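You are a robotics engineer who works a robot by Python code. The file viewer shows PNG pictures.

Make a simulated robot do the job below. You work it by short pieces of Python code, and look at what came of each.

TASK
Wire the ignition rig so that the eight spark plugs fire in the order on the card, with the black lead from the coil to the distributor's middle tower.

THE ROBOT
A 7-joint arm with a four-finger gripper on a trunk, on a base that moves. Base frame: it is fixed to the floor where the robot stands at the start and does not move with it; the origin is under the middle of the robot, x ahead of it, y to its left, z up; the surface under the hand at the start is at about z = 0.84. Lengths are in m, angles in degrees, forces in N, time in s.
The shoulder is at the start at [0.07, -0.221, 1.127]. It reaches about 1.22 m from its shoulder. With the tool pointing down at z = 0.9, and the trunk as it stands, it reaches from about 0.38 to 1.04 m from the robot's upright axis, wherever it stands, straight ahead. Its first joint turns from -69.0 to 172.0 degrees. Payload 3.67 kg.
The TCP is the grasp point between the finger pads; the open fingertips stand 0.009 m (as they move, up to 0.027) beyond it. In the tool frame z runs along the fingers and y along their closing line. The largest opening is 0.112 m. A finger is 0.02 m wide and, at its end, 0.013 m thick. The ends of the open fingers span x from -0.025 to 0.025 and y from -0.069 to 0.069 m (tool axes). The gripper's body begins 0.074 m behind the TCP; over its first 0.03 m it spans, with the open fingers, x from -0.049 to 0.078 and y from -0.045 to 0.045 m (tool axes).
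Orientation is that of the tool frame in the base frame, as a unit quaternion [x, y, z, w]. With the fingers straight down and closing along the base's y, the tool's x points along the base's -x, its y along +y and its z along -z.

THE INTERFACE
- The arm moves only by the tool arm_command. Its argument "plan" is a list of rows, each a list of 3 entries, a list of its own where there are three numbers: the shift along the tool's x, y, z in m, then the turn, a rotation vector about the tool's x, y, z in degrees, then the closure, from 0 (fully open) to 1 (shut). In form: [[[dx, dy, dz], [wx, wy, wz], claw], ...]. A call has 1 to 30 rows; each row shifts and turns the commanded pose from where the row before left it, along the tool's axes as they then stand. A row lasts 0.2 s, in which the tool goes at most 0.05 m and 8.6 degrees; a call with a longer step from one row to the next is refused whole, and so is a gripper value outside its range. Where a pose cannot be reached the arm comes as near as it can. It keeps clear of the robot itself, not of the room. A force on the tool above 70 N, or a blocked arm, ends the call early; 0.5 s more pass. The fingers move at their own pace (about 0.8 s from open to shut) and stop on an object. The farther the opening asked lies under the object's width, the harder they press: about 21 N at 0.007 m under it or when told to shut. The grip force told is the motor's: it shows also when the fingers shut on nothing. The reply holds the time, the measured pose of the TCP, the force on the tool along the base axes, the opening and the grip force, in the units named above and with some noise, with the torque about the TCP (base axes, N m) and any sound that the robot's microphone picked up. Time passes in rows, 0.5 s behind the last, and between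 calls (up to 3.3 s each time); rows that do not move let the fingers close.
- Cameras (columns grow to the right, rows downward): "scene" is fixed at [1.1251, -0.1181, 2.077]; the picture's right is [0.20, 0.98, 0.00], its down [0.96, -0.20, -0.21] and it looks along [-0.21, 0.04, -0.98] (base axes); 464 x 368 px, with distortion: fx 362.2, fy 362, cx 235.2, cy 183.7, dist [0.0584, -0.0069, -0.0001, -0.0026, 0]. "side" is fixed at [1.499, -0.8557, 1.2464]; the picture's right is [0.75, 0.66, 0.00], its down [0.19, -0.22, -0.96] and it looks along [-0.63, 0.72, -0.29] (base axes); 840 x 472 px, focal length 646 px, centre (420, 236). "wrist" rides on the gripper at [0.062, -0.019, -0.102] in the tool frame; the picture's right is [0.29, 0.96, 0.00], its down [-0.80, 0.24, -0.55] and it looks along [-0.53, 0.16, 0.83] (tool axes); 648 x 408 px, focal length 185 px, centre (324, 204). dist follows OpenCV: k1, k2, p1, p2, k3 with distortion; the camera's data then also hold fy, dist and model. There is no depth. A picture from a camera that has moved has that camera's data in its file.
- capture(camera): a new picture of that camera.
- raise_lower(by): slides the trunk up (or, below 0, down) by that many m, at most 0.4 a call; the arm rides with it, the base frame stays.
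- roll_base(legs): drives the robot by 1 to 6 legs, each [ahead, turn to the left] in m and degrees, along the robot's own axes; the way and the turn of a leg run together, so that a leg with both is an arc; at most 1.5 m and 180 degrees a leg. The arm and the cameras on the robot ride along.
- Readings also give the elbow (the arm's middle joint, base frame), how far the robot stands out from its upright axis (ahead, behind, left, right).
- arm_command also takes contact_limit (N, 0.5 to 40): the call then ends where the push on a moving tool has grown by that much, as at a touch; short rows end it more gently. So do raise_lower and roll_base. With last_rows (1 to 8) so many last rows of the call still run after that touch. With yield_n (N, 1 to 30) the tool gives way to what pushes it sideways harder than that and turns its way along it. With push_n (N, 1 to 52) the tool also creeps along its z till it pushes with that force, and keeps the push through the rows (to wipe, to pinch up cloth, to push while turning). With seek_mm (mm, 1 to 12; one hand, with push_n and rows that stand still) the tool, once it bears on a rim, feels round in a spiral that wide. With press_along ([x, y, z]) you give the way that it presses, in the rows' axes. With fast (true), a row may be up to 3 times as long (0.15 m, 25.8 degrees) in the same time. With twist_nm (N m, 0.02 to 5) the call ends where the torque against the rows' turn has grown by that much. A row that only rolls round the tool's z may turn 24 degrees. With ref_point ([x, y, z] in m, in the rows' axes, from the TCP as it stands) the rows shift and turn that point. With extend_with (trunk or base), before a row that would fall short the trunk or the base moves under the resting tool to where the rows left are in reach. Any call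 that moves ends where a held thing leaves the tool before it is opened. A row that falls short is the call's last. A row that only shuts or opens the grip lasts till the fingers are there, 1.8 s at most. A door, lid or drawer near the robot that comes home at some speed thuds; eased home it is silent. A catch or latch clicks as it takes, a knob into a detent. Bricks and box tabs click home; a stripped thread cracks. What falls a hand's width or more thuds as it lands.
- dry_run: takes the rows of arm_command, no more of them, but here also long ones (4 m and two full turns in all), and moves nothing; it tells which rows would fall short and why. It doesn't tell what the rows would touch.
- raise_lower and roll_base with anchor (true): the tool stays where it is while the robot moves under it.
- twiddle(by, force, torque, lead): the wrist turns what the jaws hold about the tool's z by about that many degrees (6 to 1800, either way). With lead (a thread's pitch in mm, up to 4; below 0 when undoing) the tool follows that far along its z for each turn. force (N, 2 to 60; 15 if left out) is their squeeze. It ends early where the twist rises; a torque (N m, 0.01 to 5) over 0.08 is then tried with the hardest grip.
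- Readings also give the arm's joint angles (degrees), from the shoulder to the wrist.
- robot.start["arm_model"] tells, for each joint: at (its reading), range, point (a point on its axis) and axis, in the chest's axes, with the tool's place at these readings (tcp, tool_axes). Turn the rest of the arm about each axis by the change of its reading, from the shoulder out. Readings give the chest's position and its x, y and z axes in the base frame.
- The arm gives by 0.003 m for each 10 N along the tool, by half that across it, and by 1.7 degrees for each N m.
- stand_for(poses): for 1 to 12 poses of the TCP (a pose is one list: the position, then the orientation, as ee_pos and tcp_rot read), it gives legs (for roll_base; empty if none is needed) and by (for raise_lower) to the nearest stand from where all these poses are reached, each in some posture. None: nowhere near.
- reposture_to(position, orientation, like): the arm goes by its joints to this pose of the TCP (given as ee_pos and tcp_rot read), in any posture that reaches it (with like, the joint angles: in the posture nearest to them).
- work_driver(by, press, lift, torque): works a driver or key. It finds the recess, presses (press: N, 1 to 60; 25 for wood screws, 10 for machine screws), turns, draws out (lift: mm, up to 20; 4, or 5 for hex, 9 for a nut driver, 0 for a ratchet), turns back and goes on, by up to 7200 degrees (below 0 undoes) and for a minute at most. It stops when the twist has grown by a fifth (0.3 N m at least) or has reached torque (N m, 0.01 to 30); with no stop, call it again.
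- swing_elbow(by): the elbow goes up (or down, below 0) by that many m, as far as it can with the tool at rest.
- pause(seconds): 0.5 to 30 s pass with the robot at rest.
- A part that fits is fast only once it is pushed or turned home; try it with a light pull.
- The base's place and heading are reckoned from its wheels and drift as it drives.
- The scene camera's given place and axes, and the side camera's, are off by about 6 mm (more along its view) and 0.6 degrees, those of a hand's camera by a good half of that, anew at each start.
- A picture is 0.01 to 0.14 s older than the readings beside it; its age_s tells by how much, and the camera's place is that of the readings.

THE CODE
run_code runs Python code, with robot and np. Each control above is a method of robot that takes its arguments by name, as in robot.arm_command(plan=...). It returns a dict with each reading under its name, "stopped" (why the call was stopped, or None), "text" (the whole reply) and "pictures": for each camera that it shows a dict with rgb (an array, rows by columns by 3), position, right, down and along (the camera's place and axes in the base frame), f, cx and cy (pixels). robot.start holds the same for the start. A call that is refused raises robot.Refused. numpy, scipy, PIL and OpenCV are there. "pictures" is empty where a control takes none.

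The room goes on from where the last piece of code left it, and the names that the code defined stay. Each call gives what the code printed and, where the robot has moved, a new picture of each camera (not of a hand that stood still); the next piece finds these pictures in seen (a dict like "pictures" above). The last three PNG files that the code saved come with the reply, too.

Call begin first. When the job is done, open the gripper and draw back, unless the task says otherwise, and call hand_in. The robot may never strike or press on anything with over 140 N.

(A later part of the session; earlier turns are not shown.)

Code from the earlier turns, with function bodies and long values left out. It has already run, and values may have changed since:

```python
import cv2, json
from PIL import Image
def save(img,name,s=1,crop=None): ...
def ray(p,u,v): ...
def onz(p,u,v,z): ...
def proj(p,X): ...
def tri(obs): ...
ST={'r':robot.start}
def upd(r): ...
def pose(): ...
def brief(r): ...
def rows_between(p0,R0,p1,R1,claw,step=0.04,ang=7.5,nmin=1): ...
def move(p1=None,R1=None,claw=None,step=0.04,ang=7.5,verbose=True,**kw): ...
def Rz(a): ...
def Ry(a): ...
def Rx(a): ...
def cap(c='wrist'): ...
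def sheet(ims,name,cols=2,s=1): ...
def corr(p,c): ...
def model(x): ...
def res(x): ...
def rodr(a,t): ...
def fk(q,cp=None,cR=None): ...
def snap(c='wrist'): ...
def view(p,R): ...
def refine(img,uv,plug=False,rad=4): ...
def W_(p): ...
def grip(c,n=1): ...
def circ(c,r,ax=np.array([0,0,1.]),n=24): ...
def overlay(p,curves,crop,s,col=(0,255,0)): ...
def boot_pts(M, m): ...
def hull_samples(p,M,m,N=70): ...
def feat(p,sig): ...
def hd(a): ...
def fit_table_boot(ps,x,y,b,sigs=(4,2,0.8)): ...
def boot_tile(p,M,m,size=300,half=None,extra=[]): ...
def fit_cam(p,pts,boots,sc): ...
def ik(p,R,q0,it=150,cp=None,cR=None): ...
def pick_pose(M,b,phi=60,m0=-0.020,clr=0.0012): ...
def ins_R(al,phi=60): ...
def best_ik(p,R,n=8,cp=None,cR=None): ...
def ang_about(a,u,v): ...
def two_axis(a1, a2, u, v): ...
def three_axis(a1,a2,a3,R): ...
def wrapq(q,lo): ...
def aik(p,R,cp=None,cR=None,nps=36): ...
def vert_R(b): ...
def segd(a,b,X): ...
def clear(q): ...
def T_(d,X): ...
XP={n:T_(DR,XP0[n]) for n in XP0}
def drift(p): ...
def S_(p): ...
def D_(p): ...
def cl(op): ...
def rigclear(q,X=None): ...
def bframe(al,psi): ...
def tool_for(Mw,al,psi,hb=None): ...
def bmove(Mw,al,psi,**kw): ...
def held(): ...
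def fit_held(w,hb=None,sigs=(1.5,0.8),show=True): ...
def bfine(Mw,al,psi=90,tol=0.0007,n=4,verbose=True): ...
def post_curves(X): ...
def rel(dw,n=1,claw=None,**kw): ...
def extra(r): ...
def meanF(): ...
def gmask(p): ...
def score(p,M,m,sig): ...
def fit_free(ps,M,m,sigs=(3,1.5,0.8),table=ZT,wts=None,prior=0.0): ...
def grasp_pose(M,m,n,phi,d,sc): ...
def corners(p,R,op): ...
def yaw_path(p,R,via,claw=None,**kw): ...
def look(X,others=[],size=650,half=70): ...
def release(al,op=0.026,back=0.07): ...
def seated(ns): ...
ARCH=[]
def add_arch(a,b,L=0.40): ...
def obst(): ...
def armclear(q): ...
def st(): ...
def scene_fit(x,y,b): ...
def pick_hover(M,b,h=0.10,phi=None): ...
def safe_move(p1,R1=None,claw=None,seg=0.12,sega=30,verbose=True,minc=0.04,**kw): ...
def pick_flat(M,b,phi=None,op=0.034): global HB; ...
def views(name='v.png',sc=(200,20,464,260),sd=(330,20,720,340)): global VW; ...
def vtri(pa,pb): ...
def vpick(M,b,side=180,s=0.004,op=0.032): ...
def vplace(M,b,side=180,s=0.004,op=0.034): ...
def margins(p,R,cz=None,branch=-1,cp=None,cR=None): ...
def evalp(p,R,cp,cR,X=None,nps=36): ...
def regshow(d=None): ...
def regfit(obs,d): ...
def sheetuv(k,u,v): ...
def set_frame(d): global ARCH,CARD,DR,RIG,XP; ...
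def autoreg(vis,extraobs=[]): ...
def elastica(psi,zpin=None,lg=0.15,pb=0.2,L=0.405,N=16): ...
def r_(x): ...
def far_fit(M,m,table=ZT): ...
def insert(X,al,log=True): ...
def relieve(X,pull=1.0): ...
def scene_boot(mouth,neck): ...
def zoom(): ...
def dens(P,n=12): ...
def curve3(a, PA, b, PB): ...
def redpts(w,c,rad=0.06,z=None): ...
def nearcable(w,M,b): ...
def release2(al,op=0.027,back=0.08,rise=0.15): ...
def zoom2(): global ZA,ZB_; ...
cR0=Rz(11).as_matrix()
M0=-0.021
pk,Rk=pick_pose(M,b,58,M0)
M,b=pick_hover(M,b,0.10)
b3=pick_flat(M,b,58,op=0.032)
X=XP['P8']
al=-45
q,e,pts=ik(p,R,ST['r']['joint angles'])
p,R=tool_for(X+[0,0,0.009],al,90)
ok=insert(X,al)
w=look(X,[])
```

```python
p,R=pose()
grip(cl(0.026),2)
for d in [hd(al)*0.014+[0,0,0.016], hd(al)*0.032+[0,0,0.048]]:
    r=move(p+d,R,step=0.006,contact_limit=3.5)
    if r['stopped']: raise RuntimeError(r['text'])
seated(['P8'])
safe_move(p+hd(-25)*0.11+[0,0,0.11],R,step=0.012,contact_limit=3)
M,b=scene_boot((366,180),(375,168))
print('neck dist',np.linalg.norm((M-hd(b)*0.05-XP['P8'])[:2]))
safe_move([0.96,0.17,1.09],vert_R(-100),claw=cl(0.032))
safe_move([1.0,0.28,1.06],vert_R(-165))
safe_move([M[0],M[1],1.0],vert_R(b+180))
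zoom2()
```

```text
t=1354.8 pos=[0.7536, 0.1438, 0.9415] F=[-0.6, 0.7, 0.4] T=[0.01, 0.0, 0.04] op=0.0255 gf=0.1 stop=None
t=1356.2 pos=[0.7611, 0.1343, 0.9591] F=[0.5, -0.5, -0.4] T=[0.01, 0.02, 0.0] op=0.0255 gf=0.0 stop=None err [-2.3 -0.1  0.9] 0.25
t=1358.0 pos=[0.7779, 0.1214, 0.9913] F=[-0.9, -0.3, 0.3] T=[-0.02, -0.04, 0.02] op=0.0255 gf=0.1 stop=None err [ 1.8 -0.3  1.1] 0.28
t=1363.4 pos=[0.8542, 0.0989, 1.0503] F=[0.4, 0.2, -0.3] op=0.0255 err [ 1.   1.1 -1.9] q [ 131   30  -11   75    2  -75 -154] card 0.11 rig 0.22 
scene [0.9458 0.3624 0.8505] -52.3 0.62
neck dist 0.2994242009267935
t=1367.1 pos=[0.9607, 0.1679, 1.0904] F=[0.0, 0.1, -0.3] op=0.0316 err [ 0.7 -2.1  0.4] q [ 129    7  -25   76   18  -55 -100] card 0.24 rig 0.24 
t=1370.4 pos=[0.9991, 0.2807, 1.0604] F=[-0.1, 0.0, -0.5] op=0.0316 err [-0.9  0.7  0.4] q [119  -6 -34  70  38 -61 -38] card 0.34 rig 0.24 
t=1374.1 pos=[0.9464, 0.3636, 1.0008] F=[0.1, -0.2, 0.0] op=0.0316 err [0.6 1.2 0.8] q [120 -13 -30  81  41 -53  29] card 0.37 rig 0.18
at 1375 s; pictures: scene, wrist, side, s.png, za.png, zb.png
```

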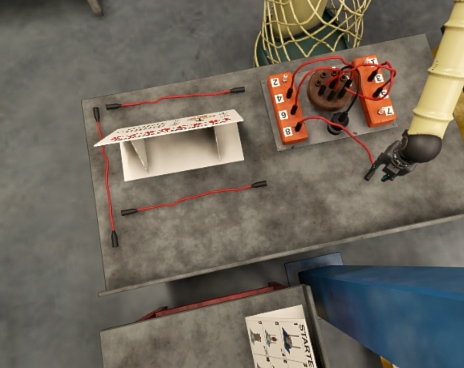

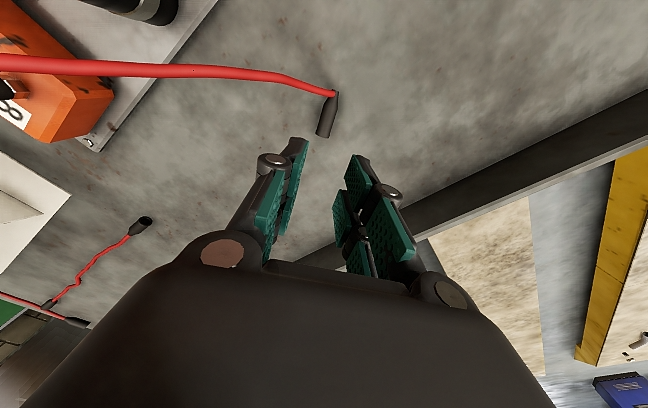

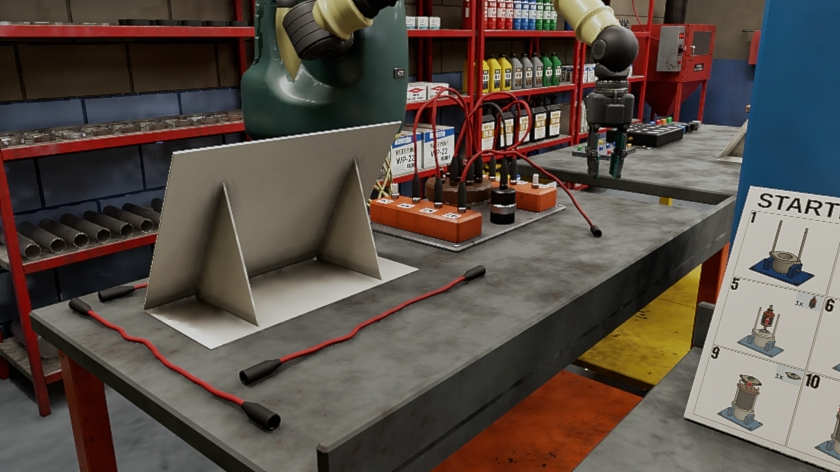

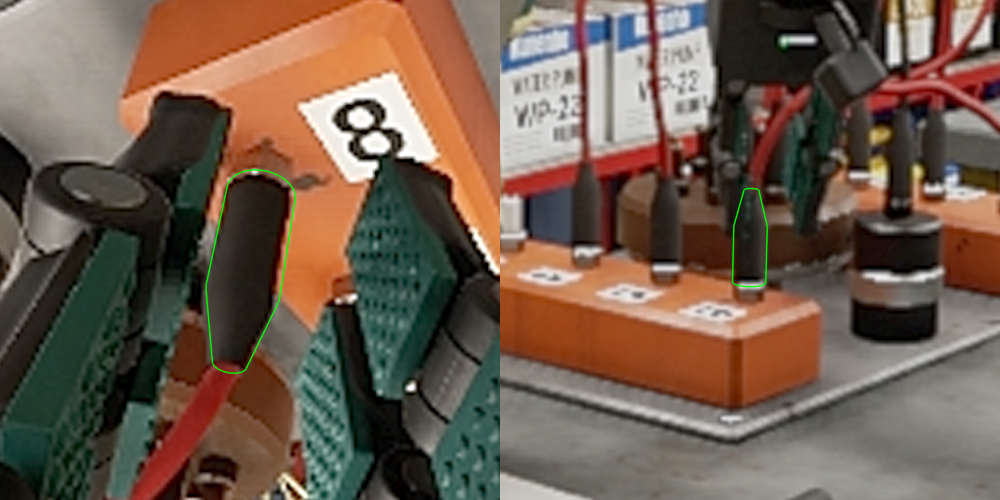

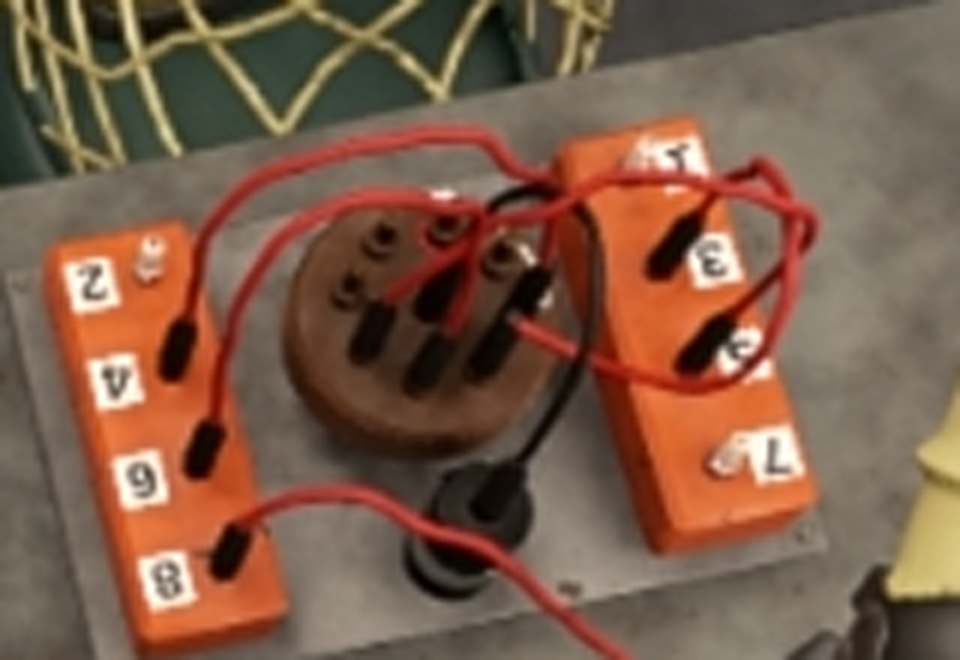

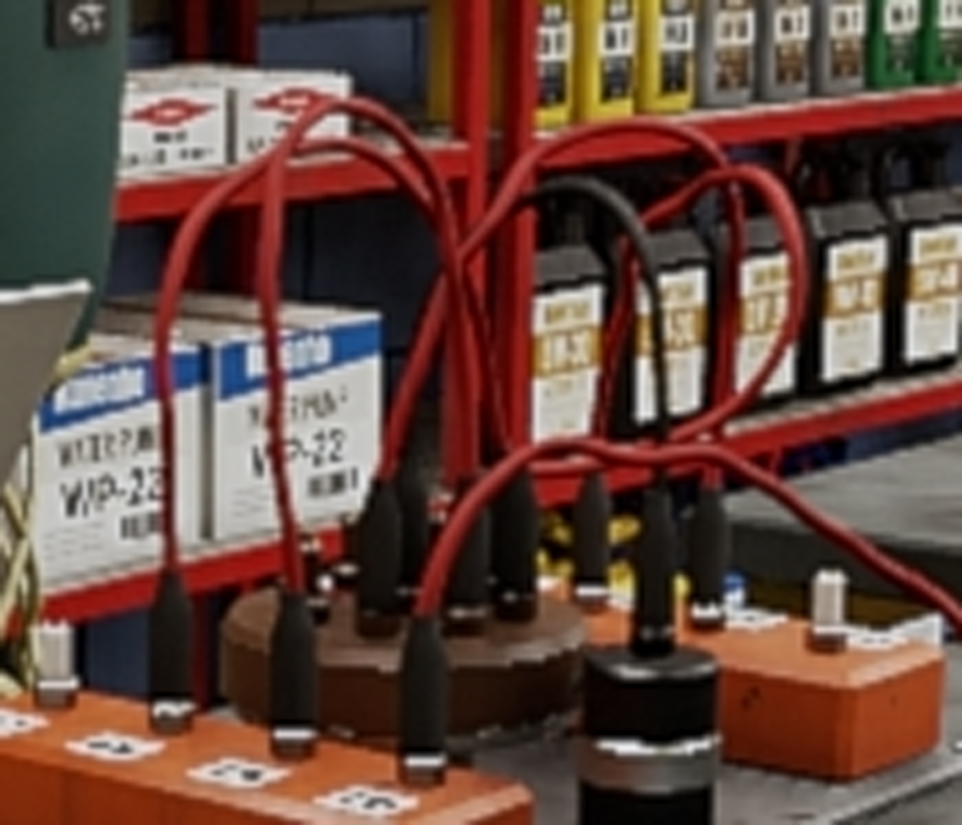

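```python
def trace(PA,PB):
    return curve3(ZA,np.array(PA)/6+[260,35]-0.5,ZB_,np.array(PB)/5.5+[385,70]-0.5)
CB={}
CB['4']=trace([(185,325),(195,270),(215,222),(260,180),(330,150),(400,137),(470,133),(492,145),(515,175),(548,185),(555,225),(545,270)],[(170,570),(165,450),(165,320),(185,240),(230,185),(290,150),(340,145),(390,170),(430,215),(470,300),(495,400),(510,460)])
CB['6']=trace([(212,425),(225,345),(255,270),(300,220),(360,196),(420,197),(470,212),(478,240),(468,290),(450,335)],[(292,595),(278,470),(270,330),(270,210),(290,140),(330,105),(380,115),(425,165),(452,260),(465,380),(468,480)])
CB['5']=trace([(390,305),(440,260),(490,222),(545,212),(600,182),(660,176),(730,187),(790,205),(813,222),(795,260),(765,290),(735,318)],[(385,480),(410,390),(445,290),(490,215),(535,160),(600,130),(670,130),(715,155),(735,210),(728,320),(715,480)])
CB['3']=trace([(515,322),(580,355),(640,380),(700,388),(750,368),(785,310),(795,240),(785,195),(760,163),(735,175),(700,215)],[(520,465),(590,462),(680,437),(750,400),(790,330),(798,260),(778,195),(740,170),(690,195),(640,230),(612,340),(595,470)])
CB['K']=trace([(445,280),(490,205),(530,190),(580,205),(597,260),(590,340),(560,410),(520,465)],[(412,430),(440,310),(490,230),(540,190),(590,187),(630,220),(658,300),(662,400),(655,490)])
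def planview(name='pv.png',extra=[]):
    S=2600; im=np.full((1000,1500,3),255,np.uint8)
    f=lambda P:(int((P[1]-0.05)*S*0.72),int((P[0]-0.45)*S*0.72)+20)
    g=lambda P:(int(1040+(P[0]-0.52)*S*0.62),int(420-(P[2]-0.9)*S*0.55))
    h=lambda P:(int((P[1]-0.05)*S*0.72),int(1000-(P[2]-0.95)*S*0.6))
    cols=[(255,0,0),(0,150,0),(0,0,255),(200,120,0),(0,0,0),(200,0,200),(0,170,170),(120,120,0),(100,100,100)]
    for n,X_ in XP.items(): cv2.circle(im,f(X_),16,(150,150,150),2); cv2.putText(im,n,(f(X_)[0]-14,f(X_)[1]+5),0,0.5,(0,0,0),1)
    for (k,C_),c in zip(CB.items(),cols):
        for ff in (f,g,h): cv2.polylines(im,[np.array([ff(P) for P in C_])],False,c,2)
        i=np.argmax(C_[:,2]); cv2.putText(im,f'{k}:{C_[i,2]:.3f}',f(C_[i]),0,0.6,c,2)
    for C_ in extra:
        for ff in (f,g,h): cv2.polylines(im,[np.array([ff(P) for P in C_])],False,(120,120,255),1)
    Image.fromarray(im).save(name)
for k,C_ in CB.items(): print(k,round(np.linalg.norm(np.diff(C_[:,:3],axis=0),axis=1).sum(),3),round(C_[:,3].max(),4))
ARCH[:]=[C_[:,:3] for C_ in CB.values()]
planview()
```

```text
4 0.404 0.0011
6 0.415 0.0008
5 0.449 0.0009
3 0.406 0.0013
K 0.312 0.0036
at 1375 s; pictures: pv.png
```

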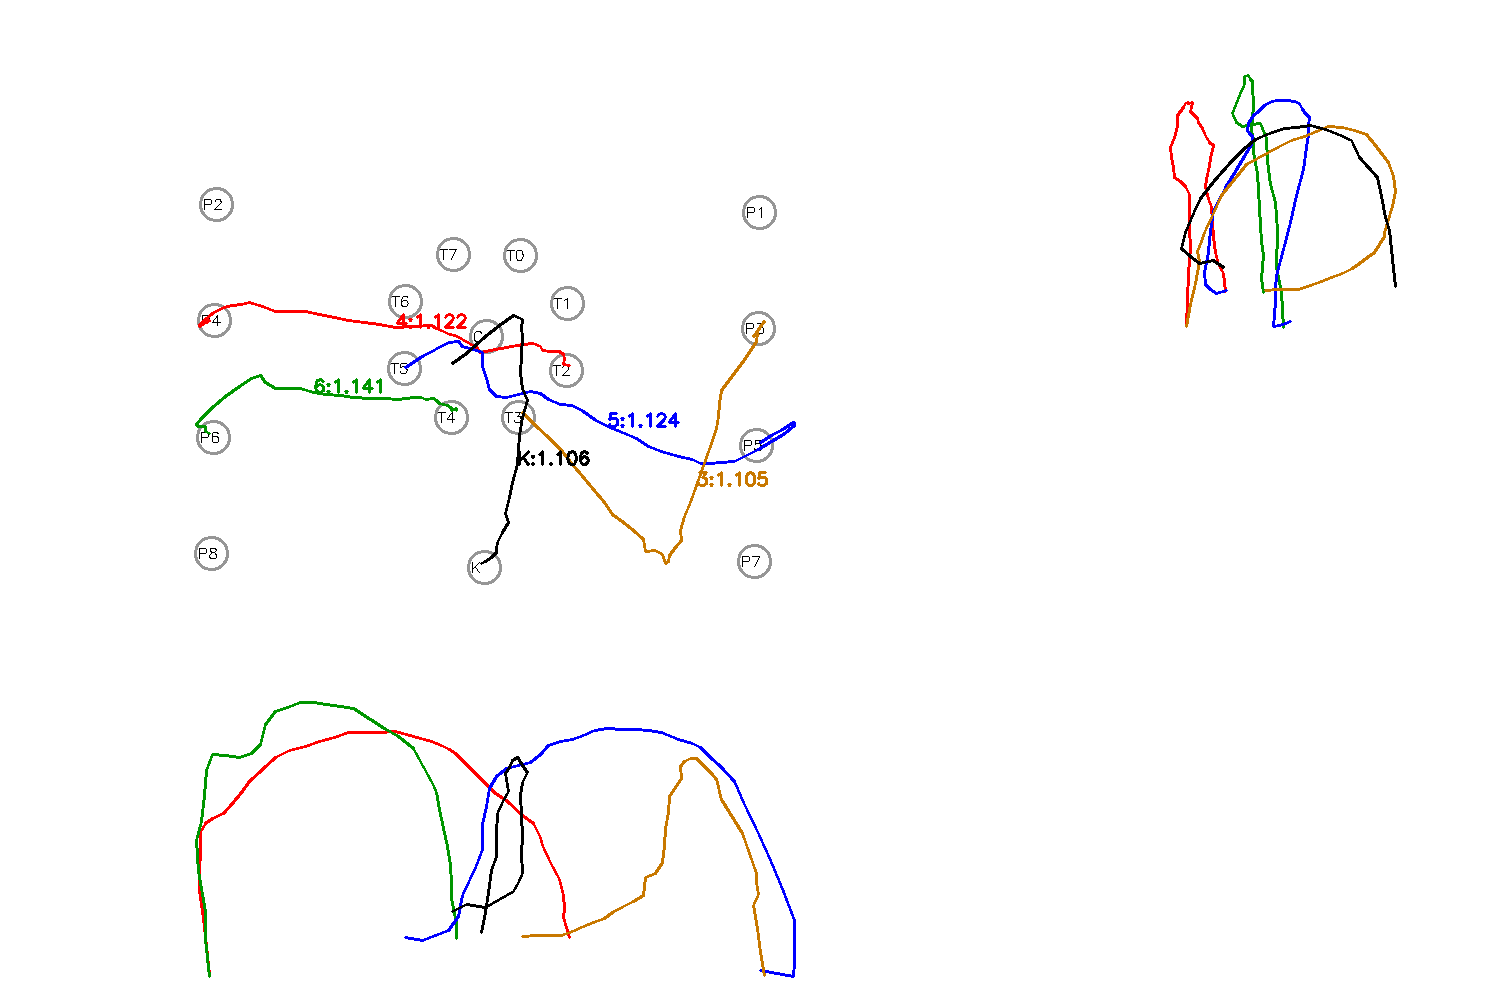

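```python
bt=92; N=XP['P8']+hd(33)*0.305; Mt=N+hd(bt)*0.05; print(Mt)
pk,Rk=pick_pose(Mt,bt,39,-0.031); print(evalp(pk,Rk,ST['r']['chest position'],cR0,nps=72))
vpick(M,b,s=-0.002)
```

```text
[0.989  0.379  0.9343]
(np.float64(2.078630341926569), np.float64(35.83317268196805), np.float64(0.12471782051559412), array([107.1757,  12.8332, -11.3053,  64.1051,  53.8112, -62.5678,  48.4603]))
t=1376.7 pos=[0.9473, 0.3608, 0.9191] F=[0.2, -0.3, -0.5] op=0.0316 err [ 0.3 -0.  -0.2] q [115 -11 -28  79  42 -47  30] card 0.37 rig 0.13 
[0.9437 0.3633 0.8505] -53.00476085091454 0.496646721776233
t=1379.4 pos=[0.9454, 0.3597, 0.868] F=[0.0, 0.1, 0.6] T=[0.02, -0.04, 0.02] op=0.0316 gf=0.1 stop=None err [ 0.5 -2.  -1.3] 0.38
t=1380.3 pos=[0.9453, 0.36, 0.8691] F=[-0.1, -0.5, 0.0] T=[0.0, 0.01, 0.02] op=0.018 gf=20.8 stop=None
t=1381.1 pos=[0.9452, 0.3614, 0.8948] F=[-0.6, -0.2, -0.9] op=0.018 err [-0.1  1.4  0.7] q [113 -11 -27  79  43 -46  30] card 0.37 rig 0.12
at 1382 s; pictures: scene, wrist, side, a.png
```

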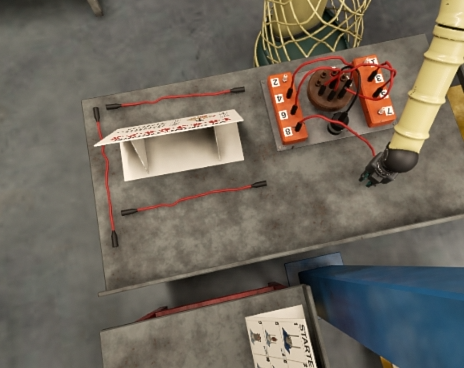

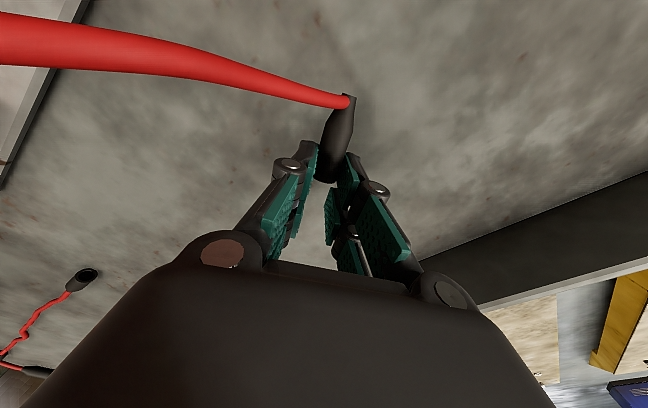

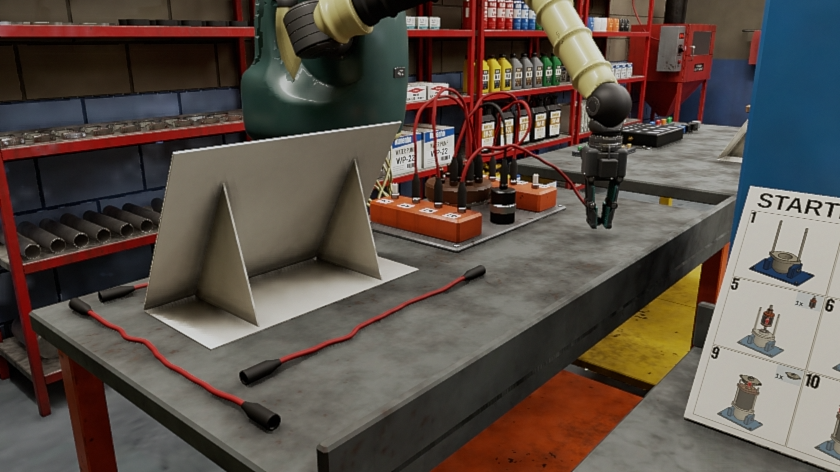

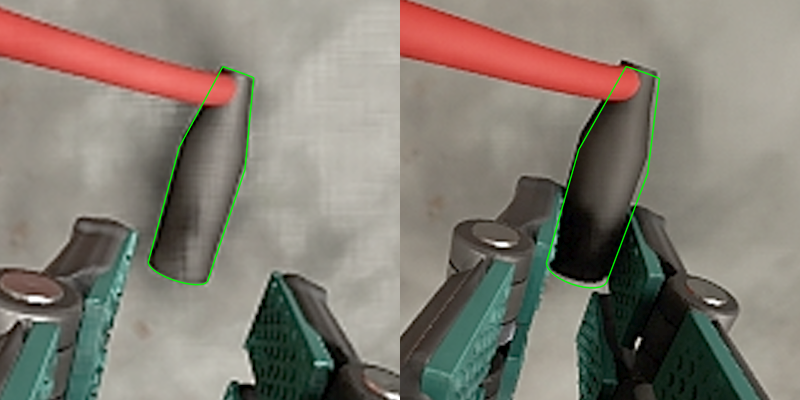

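```python
for azn,bb in [(47,-5),(40,45)]:
    c=XP['P8']+hd(azn)*0.302+hd(bb)*0.052; safe_move([c[0],c[1],0.895],vert_R(bb+180),step=0.015)
M,b=vplace(Mt,bt,s=-0.002)
```

```text
t=1384.6 pos=[0.9935, 0.3791, 0.8948] F=[0.7, -0.2, -0.1] op=0.018 err [ 0.8 -0.2 -0.2] q [111  -6 -20  68  29 -48  -6] card 0.39 rig 0.14 
t=1387.0 pos=[1.0053, 0.3948, 0.8936] F=[1.0, 0.1, -0.7] op=0.0182 err [ 2.2  1.  -1.4] q [111  -1 -11  65  14 -47 -47] card 0.39 rig 0.14 
t=1389.4 pos=[0.9889, 0.3821, 0.8874] F=[-0.2, 0.5, -0.8] op=0.0182 err [-0.   1.1 -0.6] q [113   5  -2  69   0 -44 -87] card 0.36 rig 0.14 
t=1391.6 pos=[0.9888, 0.3817, 0.8685] F=[-0.8, -0.1, 1.5] T=[-0.04, 0.01, -0.03] op=0.0182 gf=20.4 stop=stopped in row 7: the force on the tool changed by as much as was asked; the commanded pose now lies on the row's line, as far along as the tool got err [-0.1  0.7  0.5] 0.16
t=1392.3 pos=[0.9889, 0.3815, 0.869] F=[0.0, -0.2, -0.3] T=[-0.01, 0.02, -0.01] op=0.0346 gf=0.0 stop=None
t=1394.8 pos=[0.988, 0.3825, 0.9475] F=[-0.2, 0.4, 0.0] op=0.0346 err [-0.9  1.5 -2.5] q [118   6  -2  71  -1 -47 -86] card 0.38 rig 0.18 
[0.9888 0.3753 0.8505] 91.27120729261425 0.6630722546252399
at 1395 s; pictures: scene, wrist, side, b.png
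```

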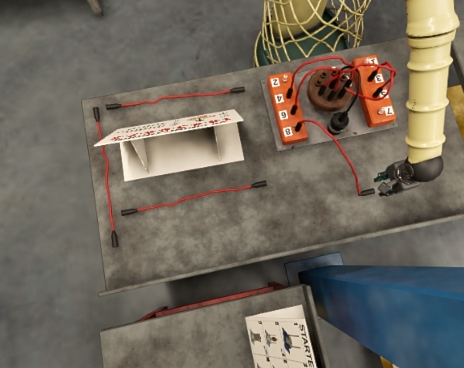

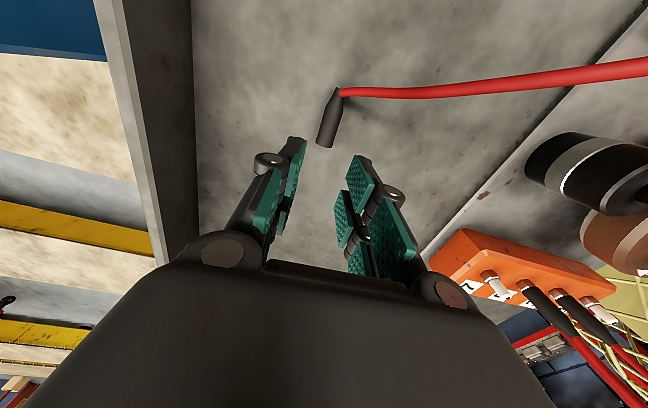

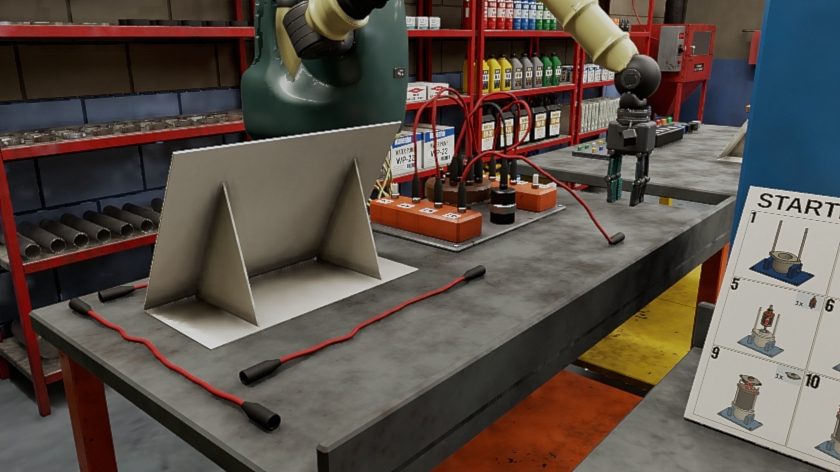

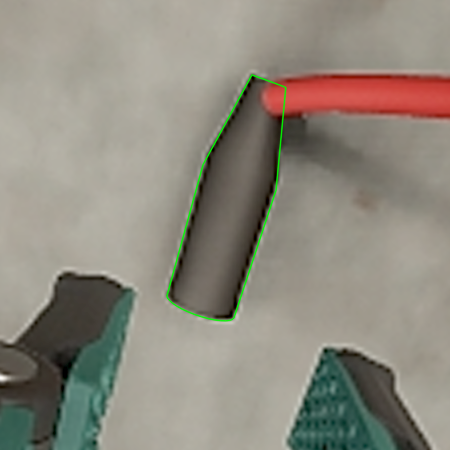

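```python
M0=-0.031
safe_move([1.0,0.38,1.01],vert_R(-150))
safe_move([1.0,0.38,1.01],vert_R(150))
M,b=pick_hover(M,b,0.08,phi=39)
b3=pick_flat(M,b,phi=39,op=0.030)
```

```text
t=1398.3 pos=[0.9995, 0.3813, 1.0102] F=[-0.4, 0.1, 0.4] op=0.0346 err [-0.5  1.3  0.2] q [120  -2 -15  70  18 -53 -36] card 0.42 rig 0.21 
t=1401.5 pos=[1.0002, 0.3789, 1.0101] F=[0.1, -0.4, -0.6] op=0.0346 err [ 0.2 -1.1  0.1] q [118  -9 -26  69  33 -56  16] card 0.42 rig 0.21 
t=1405.2 pos=[0.9885, 0.346, 0.9594] F=[0.4, -0.4, 0.1] op=0.0346 err [-1.  -1.2  1. ] q [114   9 -18  69  59 -67  48] card 0.26 rig 0.17 
hover fit [0.9897 0.3763 0.8505] 91.2 0.63
at pick: q [107.  10. -16.  65.  60. -65.  46.] e 0.0001 card 0.239 rig 0.124
t=1406.6 pos=[0.9884, 0.3489, 0.9035] F=[0.0, 0.1, -0.5] op=0.0303 err [-1.9  0.7 -0.9] q [109  10 -17  66  60 -66  47] card 0.24 rig 0.14 
[0.9897 0.376  0.8505] 91.3 0.54
t=1408.2 pos=[0.9914, 0.3487, 0.8873] F=[0.3, -0.1, 0.0] T=[0.0, 0.01, 0.02] op=0.0303 gf=0.0 stop=None err [1.1 0.9 0.6] 0.16
t=1409.3 pos=[0.9907, 0.3484, 0.8796] F=[0.4, -0.2, -0.2] T=[0.0, 0.02, 0.03] op=0.0303 gf=0.1 stop=None err [0.4 0.6 0.9] 0.46
corner 2.4
in tool [ 0.0015 -0.0005  0.0384] [ 0.7739 -0.0751  0.6289] 0.26
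t=1410.5 pos=[0.9909, 0.3483, 0.8794] F=[0.3, 0.9, -0.6] T=[0.01, -0.05, -0.02] op=0.0183 gf=20.4 stop=None
{'M': array([0.0014, 0.0003, 0.0382]), 'm': array([0.7788, 0.    , 0.6273])}
t=1412.3 pos=[0.9917, 0.3494, 0.9361] F=[0.7, 0.1, -0.4] op=0.0183 err [ 0.9  1.  -3.3] q [111   9 -18  67  59 -67  48] card 0.26 rig 0.16 
held fit [1.066  0.9425 0.8653 2.1574 0.9726] [0.0031 0.0017 0.0384] [0.8017 0.017  0.5975] 0.45
at 1413 s; pictures: scene, wrist, side, a.png
```

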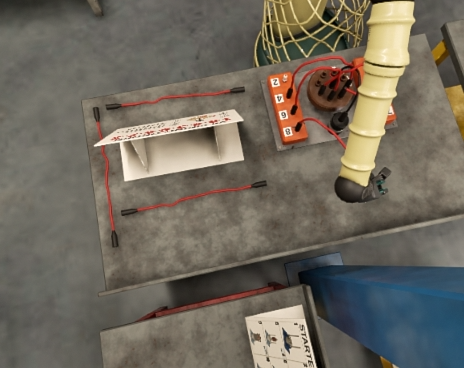

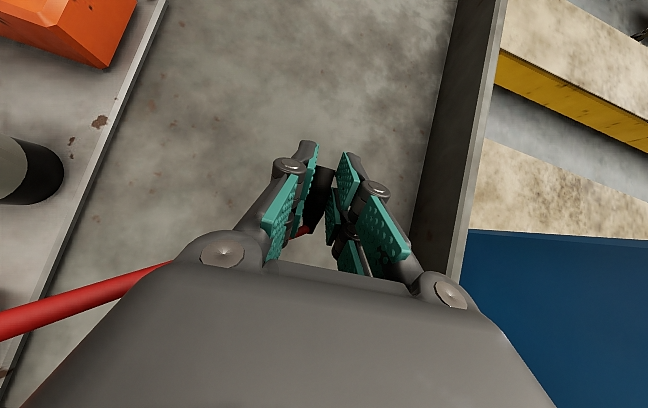

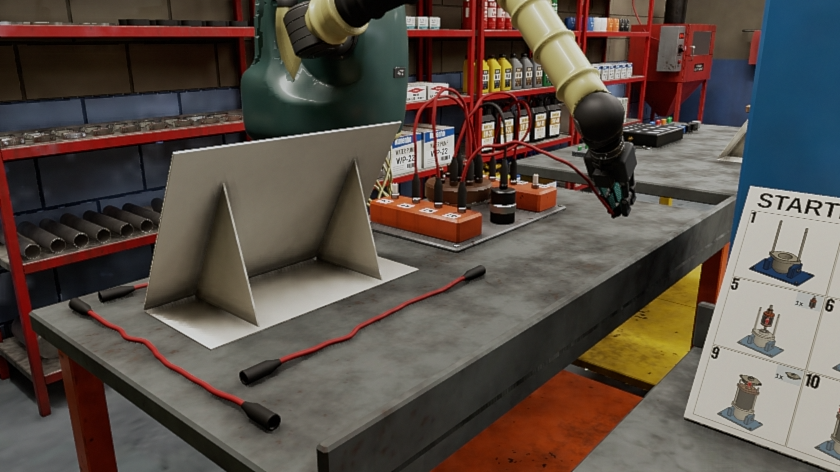

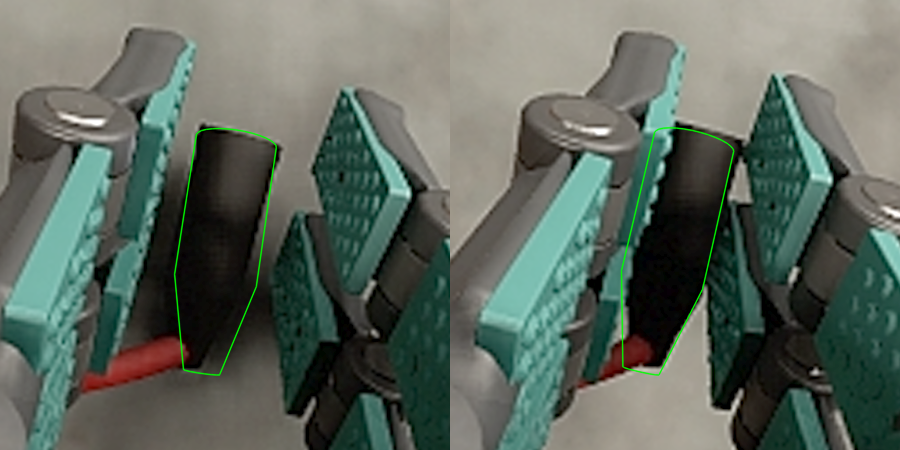

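```python
w=W_(snap()); w['maskg']=1
res=[]
for da in [0,5,10,15]:
    a0=np.radians(51+da); m=np.array([np.sin(a0),0,np.cos(a0)]); G=np.array([0.0014,0.001,0.0382])-np.array([0.7788,0,0.6273])*0.033
    hb={'M':G+m*0.033,'m':m}; Mf,mf=fit_held(w,hb); res.append((Mf,mf)); print(np.degrees(np.arctan2(mf[0],mf[2])))
p,R=pose()
sheet([boot_tile(w,p+R.apply(a),R.apply(c),420) for a,c in res],'a.png',4)
```

```text
held fit [1.159  0.4204 1.3153 2.7034 0.8456] [0.0032 0.0018 0.0386] [0.8059 0.0148 0.5919] 0.45
53.703413996314836
held fit [1.164  0.3474 1.2995 1.9164 0.4162] [0.0047 0.0015 0.0366] [0.8473 0.0073 0.5311] 0.45
57.91638138400198
held fit [ 1.3183  0.2145  1.308   0.4084 -0.0452] [0.006  0.0012 0.0346] [ 0.8781 -0.0008  0.4786] 0.45
61.408383197666616
held fit [ 1.5127  0.0242  1.1593 -2.3039 -0.4719] [0.0069 0.0008 0.033 ] [ 0.8964 -0.0082  0.4431] 0.45
63.69608737626072
at 1413 s; pictures: scene, wrist, side, a.png
```

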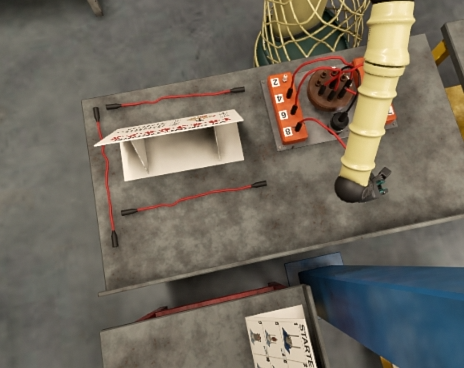

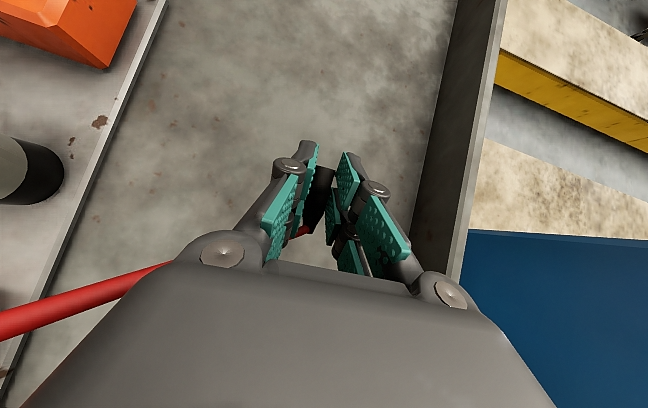

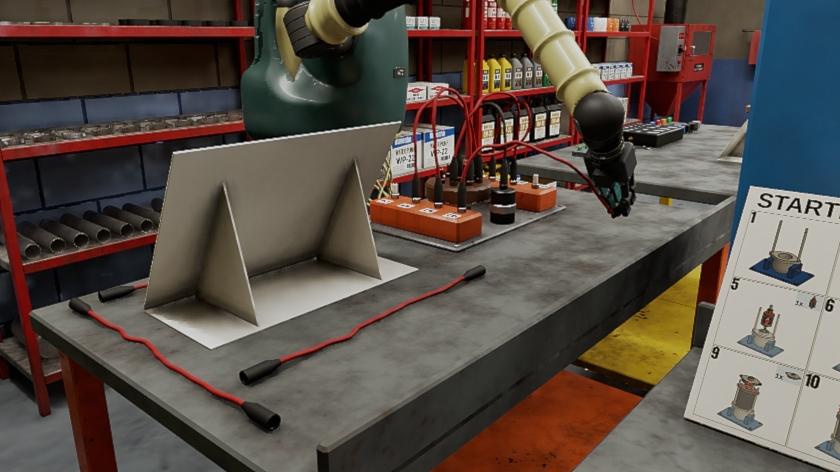

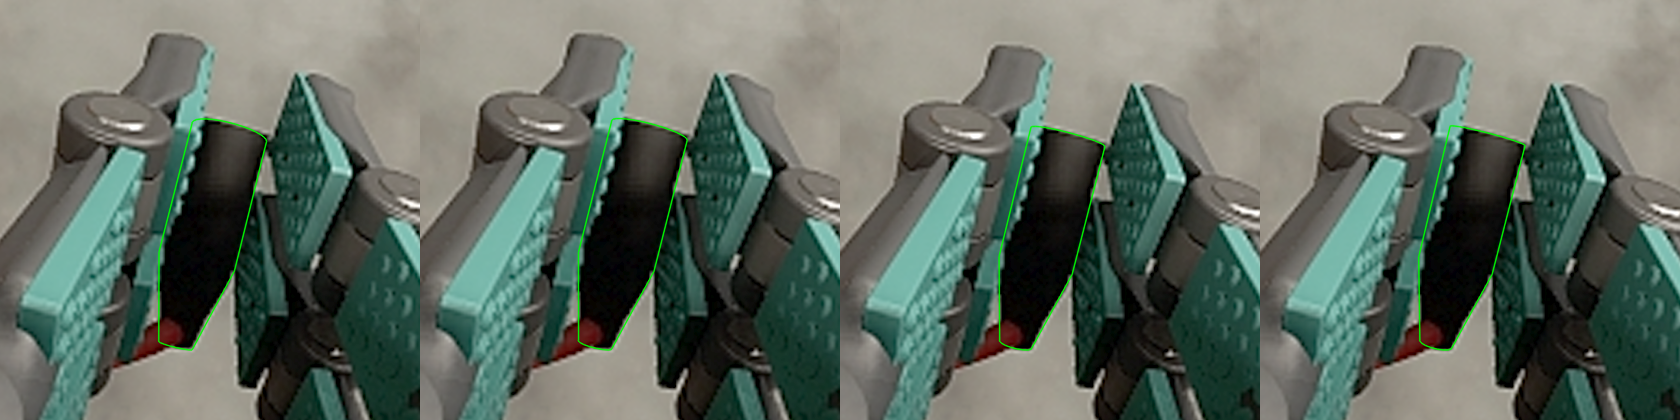

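```python
bt=62; N=XP['P8']+hd(33)*0.305; Mt=N+hd(bt)*0.05
pk,Rk=pick_pose(Mt,bt,39,-0.031,0.003)
safe_move(pk+[0,0,0.02],Rk,step=0.015)
move(pk,Rk,step=0.004,contact_limit=3)
grip(cl(0.032),2); upd(robot.pause(seconds=1))
safe_move(pk+[0,0,0.06],Rk,step=0.015)
w=W_(snap()); M,b,sc=fit_table_boot([w],Mt[0],Mt[1],bt); print(M,b,sc); sheet([boot_tile(w,M,hd(b),450)],'b.png',1)
```

```text
t=1414.8 pos=[0.9998, 0.3489, 0.9019] F=[0.6, 0.6, 0.6] op=0.0183 err [-1.2  0.6  1.7] q [114   9 -16  78  76 -46  55] card 0.24 rig 0.12 
t=1416.4 pos=[1.003, 0.347, 0.8794] F=[0.3, -1.0, -0.1] T=[-0.03, -0.02, 0.01] op=0.0183 gf=20.6 stop=None err [ 2.  -1.3 -0.8] 0.31
t=1417.1 pos=[1.0018, 0.3476, 0.8788] F=[0.3, 0.2, -0.5] T=[0.0, -0.02, -0.03] op=0.0318 gf=0.0 stop=None
t=1419.7 pos=[1.0008, 0.3462, 0.9428] F=[-0.6, -0.6, 0.3] op=0.0318 err [-0.2 -2.1  2.6] q [117   8 -17  80  75 -48  57] card 0.24 rig 0.14 
[1.0154 0.3727 0.8505] 58.80716517668226 0.6487268846228005
at 1420 s; pictures: scene, wrist, side, b.png
```

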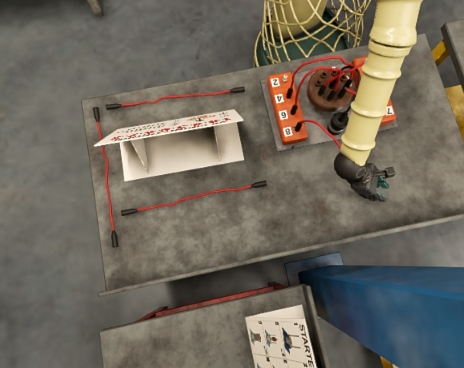

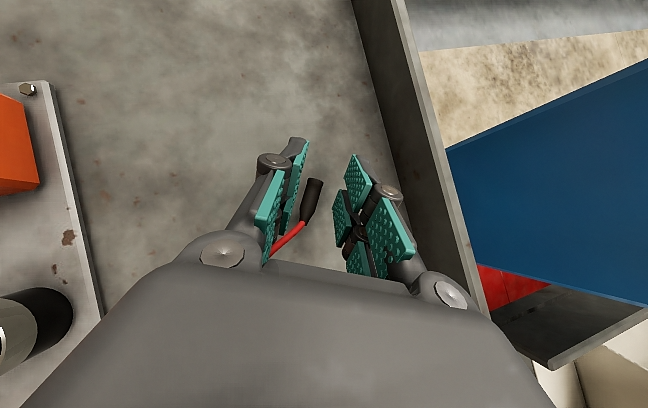

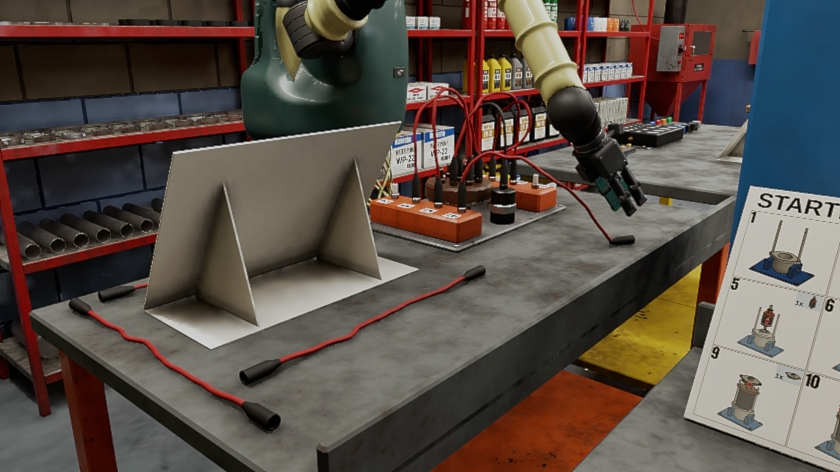

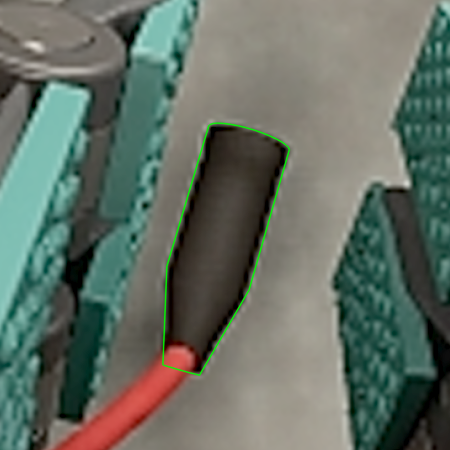

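```python
b3=pick_flat(M,b,phi=39,op=0.028)
```

```text
t=1421.4 pos=[0.999, 0.349, 0.9042] F=[0.0, 0.0, -0.4] op=0.0274 err [-1.8  0.3 -0.2] q [115   8 -15  80  79 -44  55] card 0.24 rig 0.12 
[1.0158 0.3711 0.8505] 58.3 0.54
t=1423.1 pos=[1.0022, 0.3483, 0.8842] F=[0.2, -0.7, 0.3] T=[-0.04, 0.0, 0.02] op=0.0274 gf=0.0 stop=None err [ 1.2  1.1 -2.5] 0.27
t=1423.9 pos=[1.0015, 0.3475, 0.8786] F=[0.1, 0.5, -0.2] T=[0.0, -0.02, 0.02] op=0.0274 gf=0.1 stop=None err [ 0.5  0.3 -0.1] 0.46
corner 1.4
in tool [ 0.0043 -0.0001  0.0393] [0.7688 0.1697 0.6166] 0.37
t=1425.2 pos=[1.0012, 0.347, 0.8789] F=[1.1, 0.2, 0.7] T=[-0.01, 0.01, -0.01] op=0.018 gf=20.8 stop=None
{'M': array([0.0045, 0.0003, 0.04  ]), 'm': array([0.7801, 0.    , 0.6257])}
t=1427.0 pos=[1.0026, 0.3465, 0.9381] F=[0.7, -1.2, 0.4] op=0.018 err [ 1.5 -0.5 -0.8] q [118   8 -16  81  77 -45  58] card 0.25 rig 0.14 
held fit [ 0.2249 -0.1355  0.9313  0.0217 -0.1104] [0.0047 0.0001 0.0409] [ 0.7803 -0.0019  0.6254] 0.49
at 1427 s; pictures: scene, wrist, side, a.png
```

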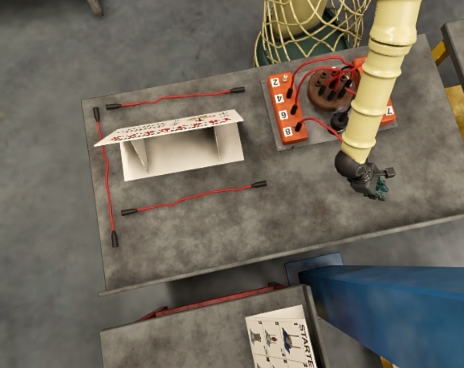

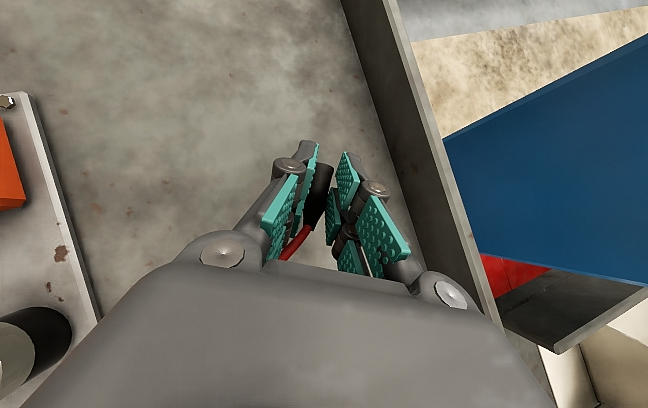

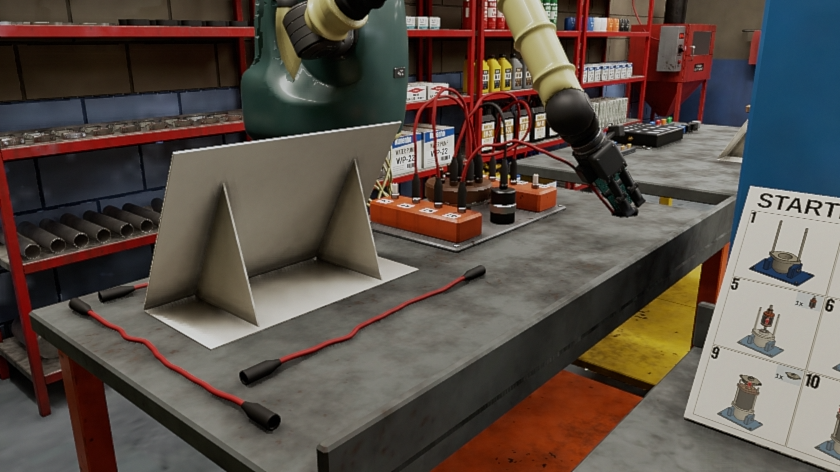

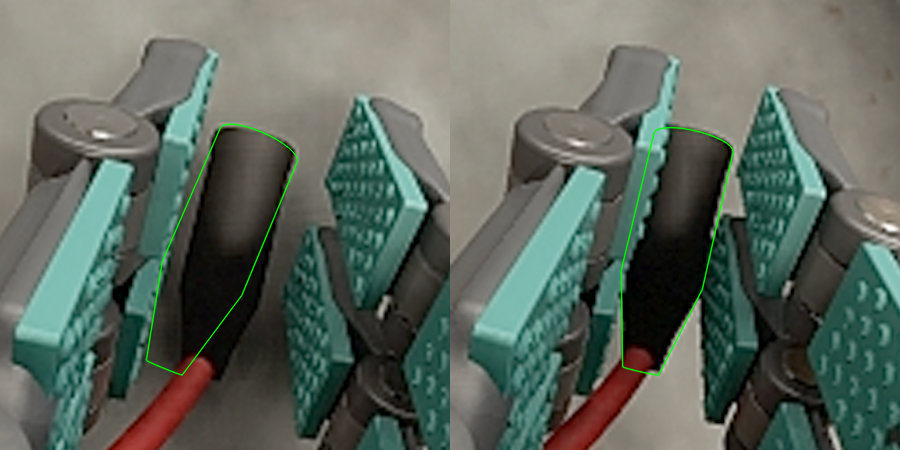

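```python
HB={'M':np.array([0.0042,0.0002,0.0404]),'m':np.array([0.778,0,0.628])}
X=XP['T1']; al=122
bmove([0.96,0.35,1.0],75,45,step=0.02)
bmove([0.87,0.33,1.12],100,85,step=0.02)
dz=1.375-ST['r']['chest position'][2]
r=upd(robot.raise_lower(by=float(dz),anchor=True)); print(brief(r),r['chest position'],r['joint angles'])
bmove([0.76,0.33,1.17],115,90,step=0.015)
bmove([0.66,0.35,1.17],al,90,step=0.012,contact_limit=3.5)
print(meanF()); zoom2()
```

```text
t=1430.3 pos=[0.96, 0.3476, 1.0405] F=[0.1, -1.0, -0.9] op=0.018 err [ 0.2 -2.6 -0.1] q [120 -15 -34  77  37 -58  86] card 0.38 rig 0.2 
t=1434.3 pos=[0.8651, 0.3548, 1.1523] F=[-0.1, 0.1, 0.1] op=0.0186 err [-0.2 -1.   1.3] q [138 -16  -8  95 -37 -54 119] card 0.41 rig 0.14 
t=1436.7 pos=[0.8646, 0.3578, 1.1515] F=[0.3, -0.7, -0.5] T=[0.0, -0.01, -0.01] op=0.0186 gf=20.9 stop=None [0.0278, 0.5104, 1.3737] [129.3, -17.4, -9.6, 94.9, -37.9, -48.1, 126.3]
t=1440.3 pos=[0.7475, 0.3561, 1.1977] F=[0.5, 0.0, 0.3] op=0.0186 err [-0.1  0.1 -0.9] q [144 -12   4 119 -70 -47 148] card 0.4 rig 0.11 
t=1445.1 pos=[0.6428, 0.3754, 1.1984] F=[0.4, -0.2, 0.0] op=0.0186 err [-1.8  1.1 -0.2] q [149 -11  13 133 -82 -50 161] card 0.44 rig 0.14 
[0.09 0.54 0.12]
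at 1447 s; pictures: scene, wrist, side, za.png, zb.png
```

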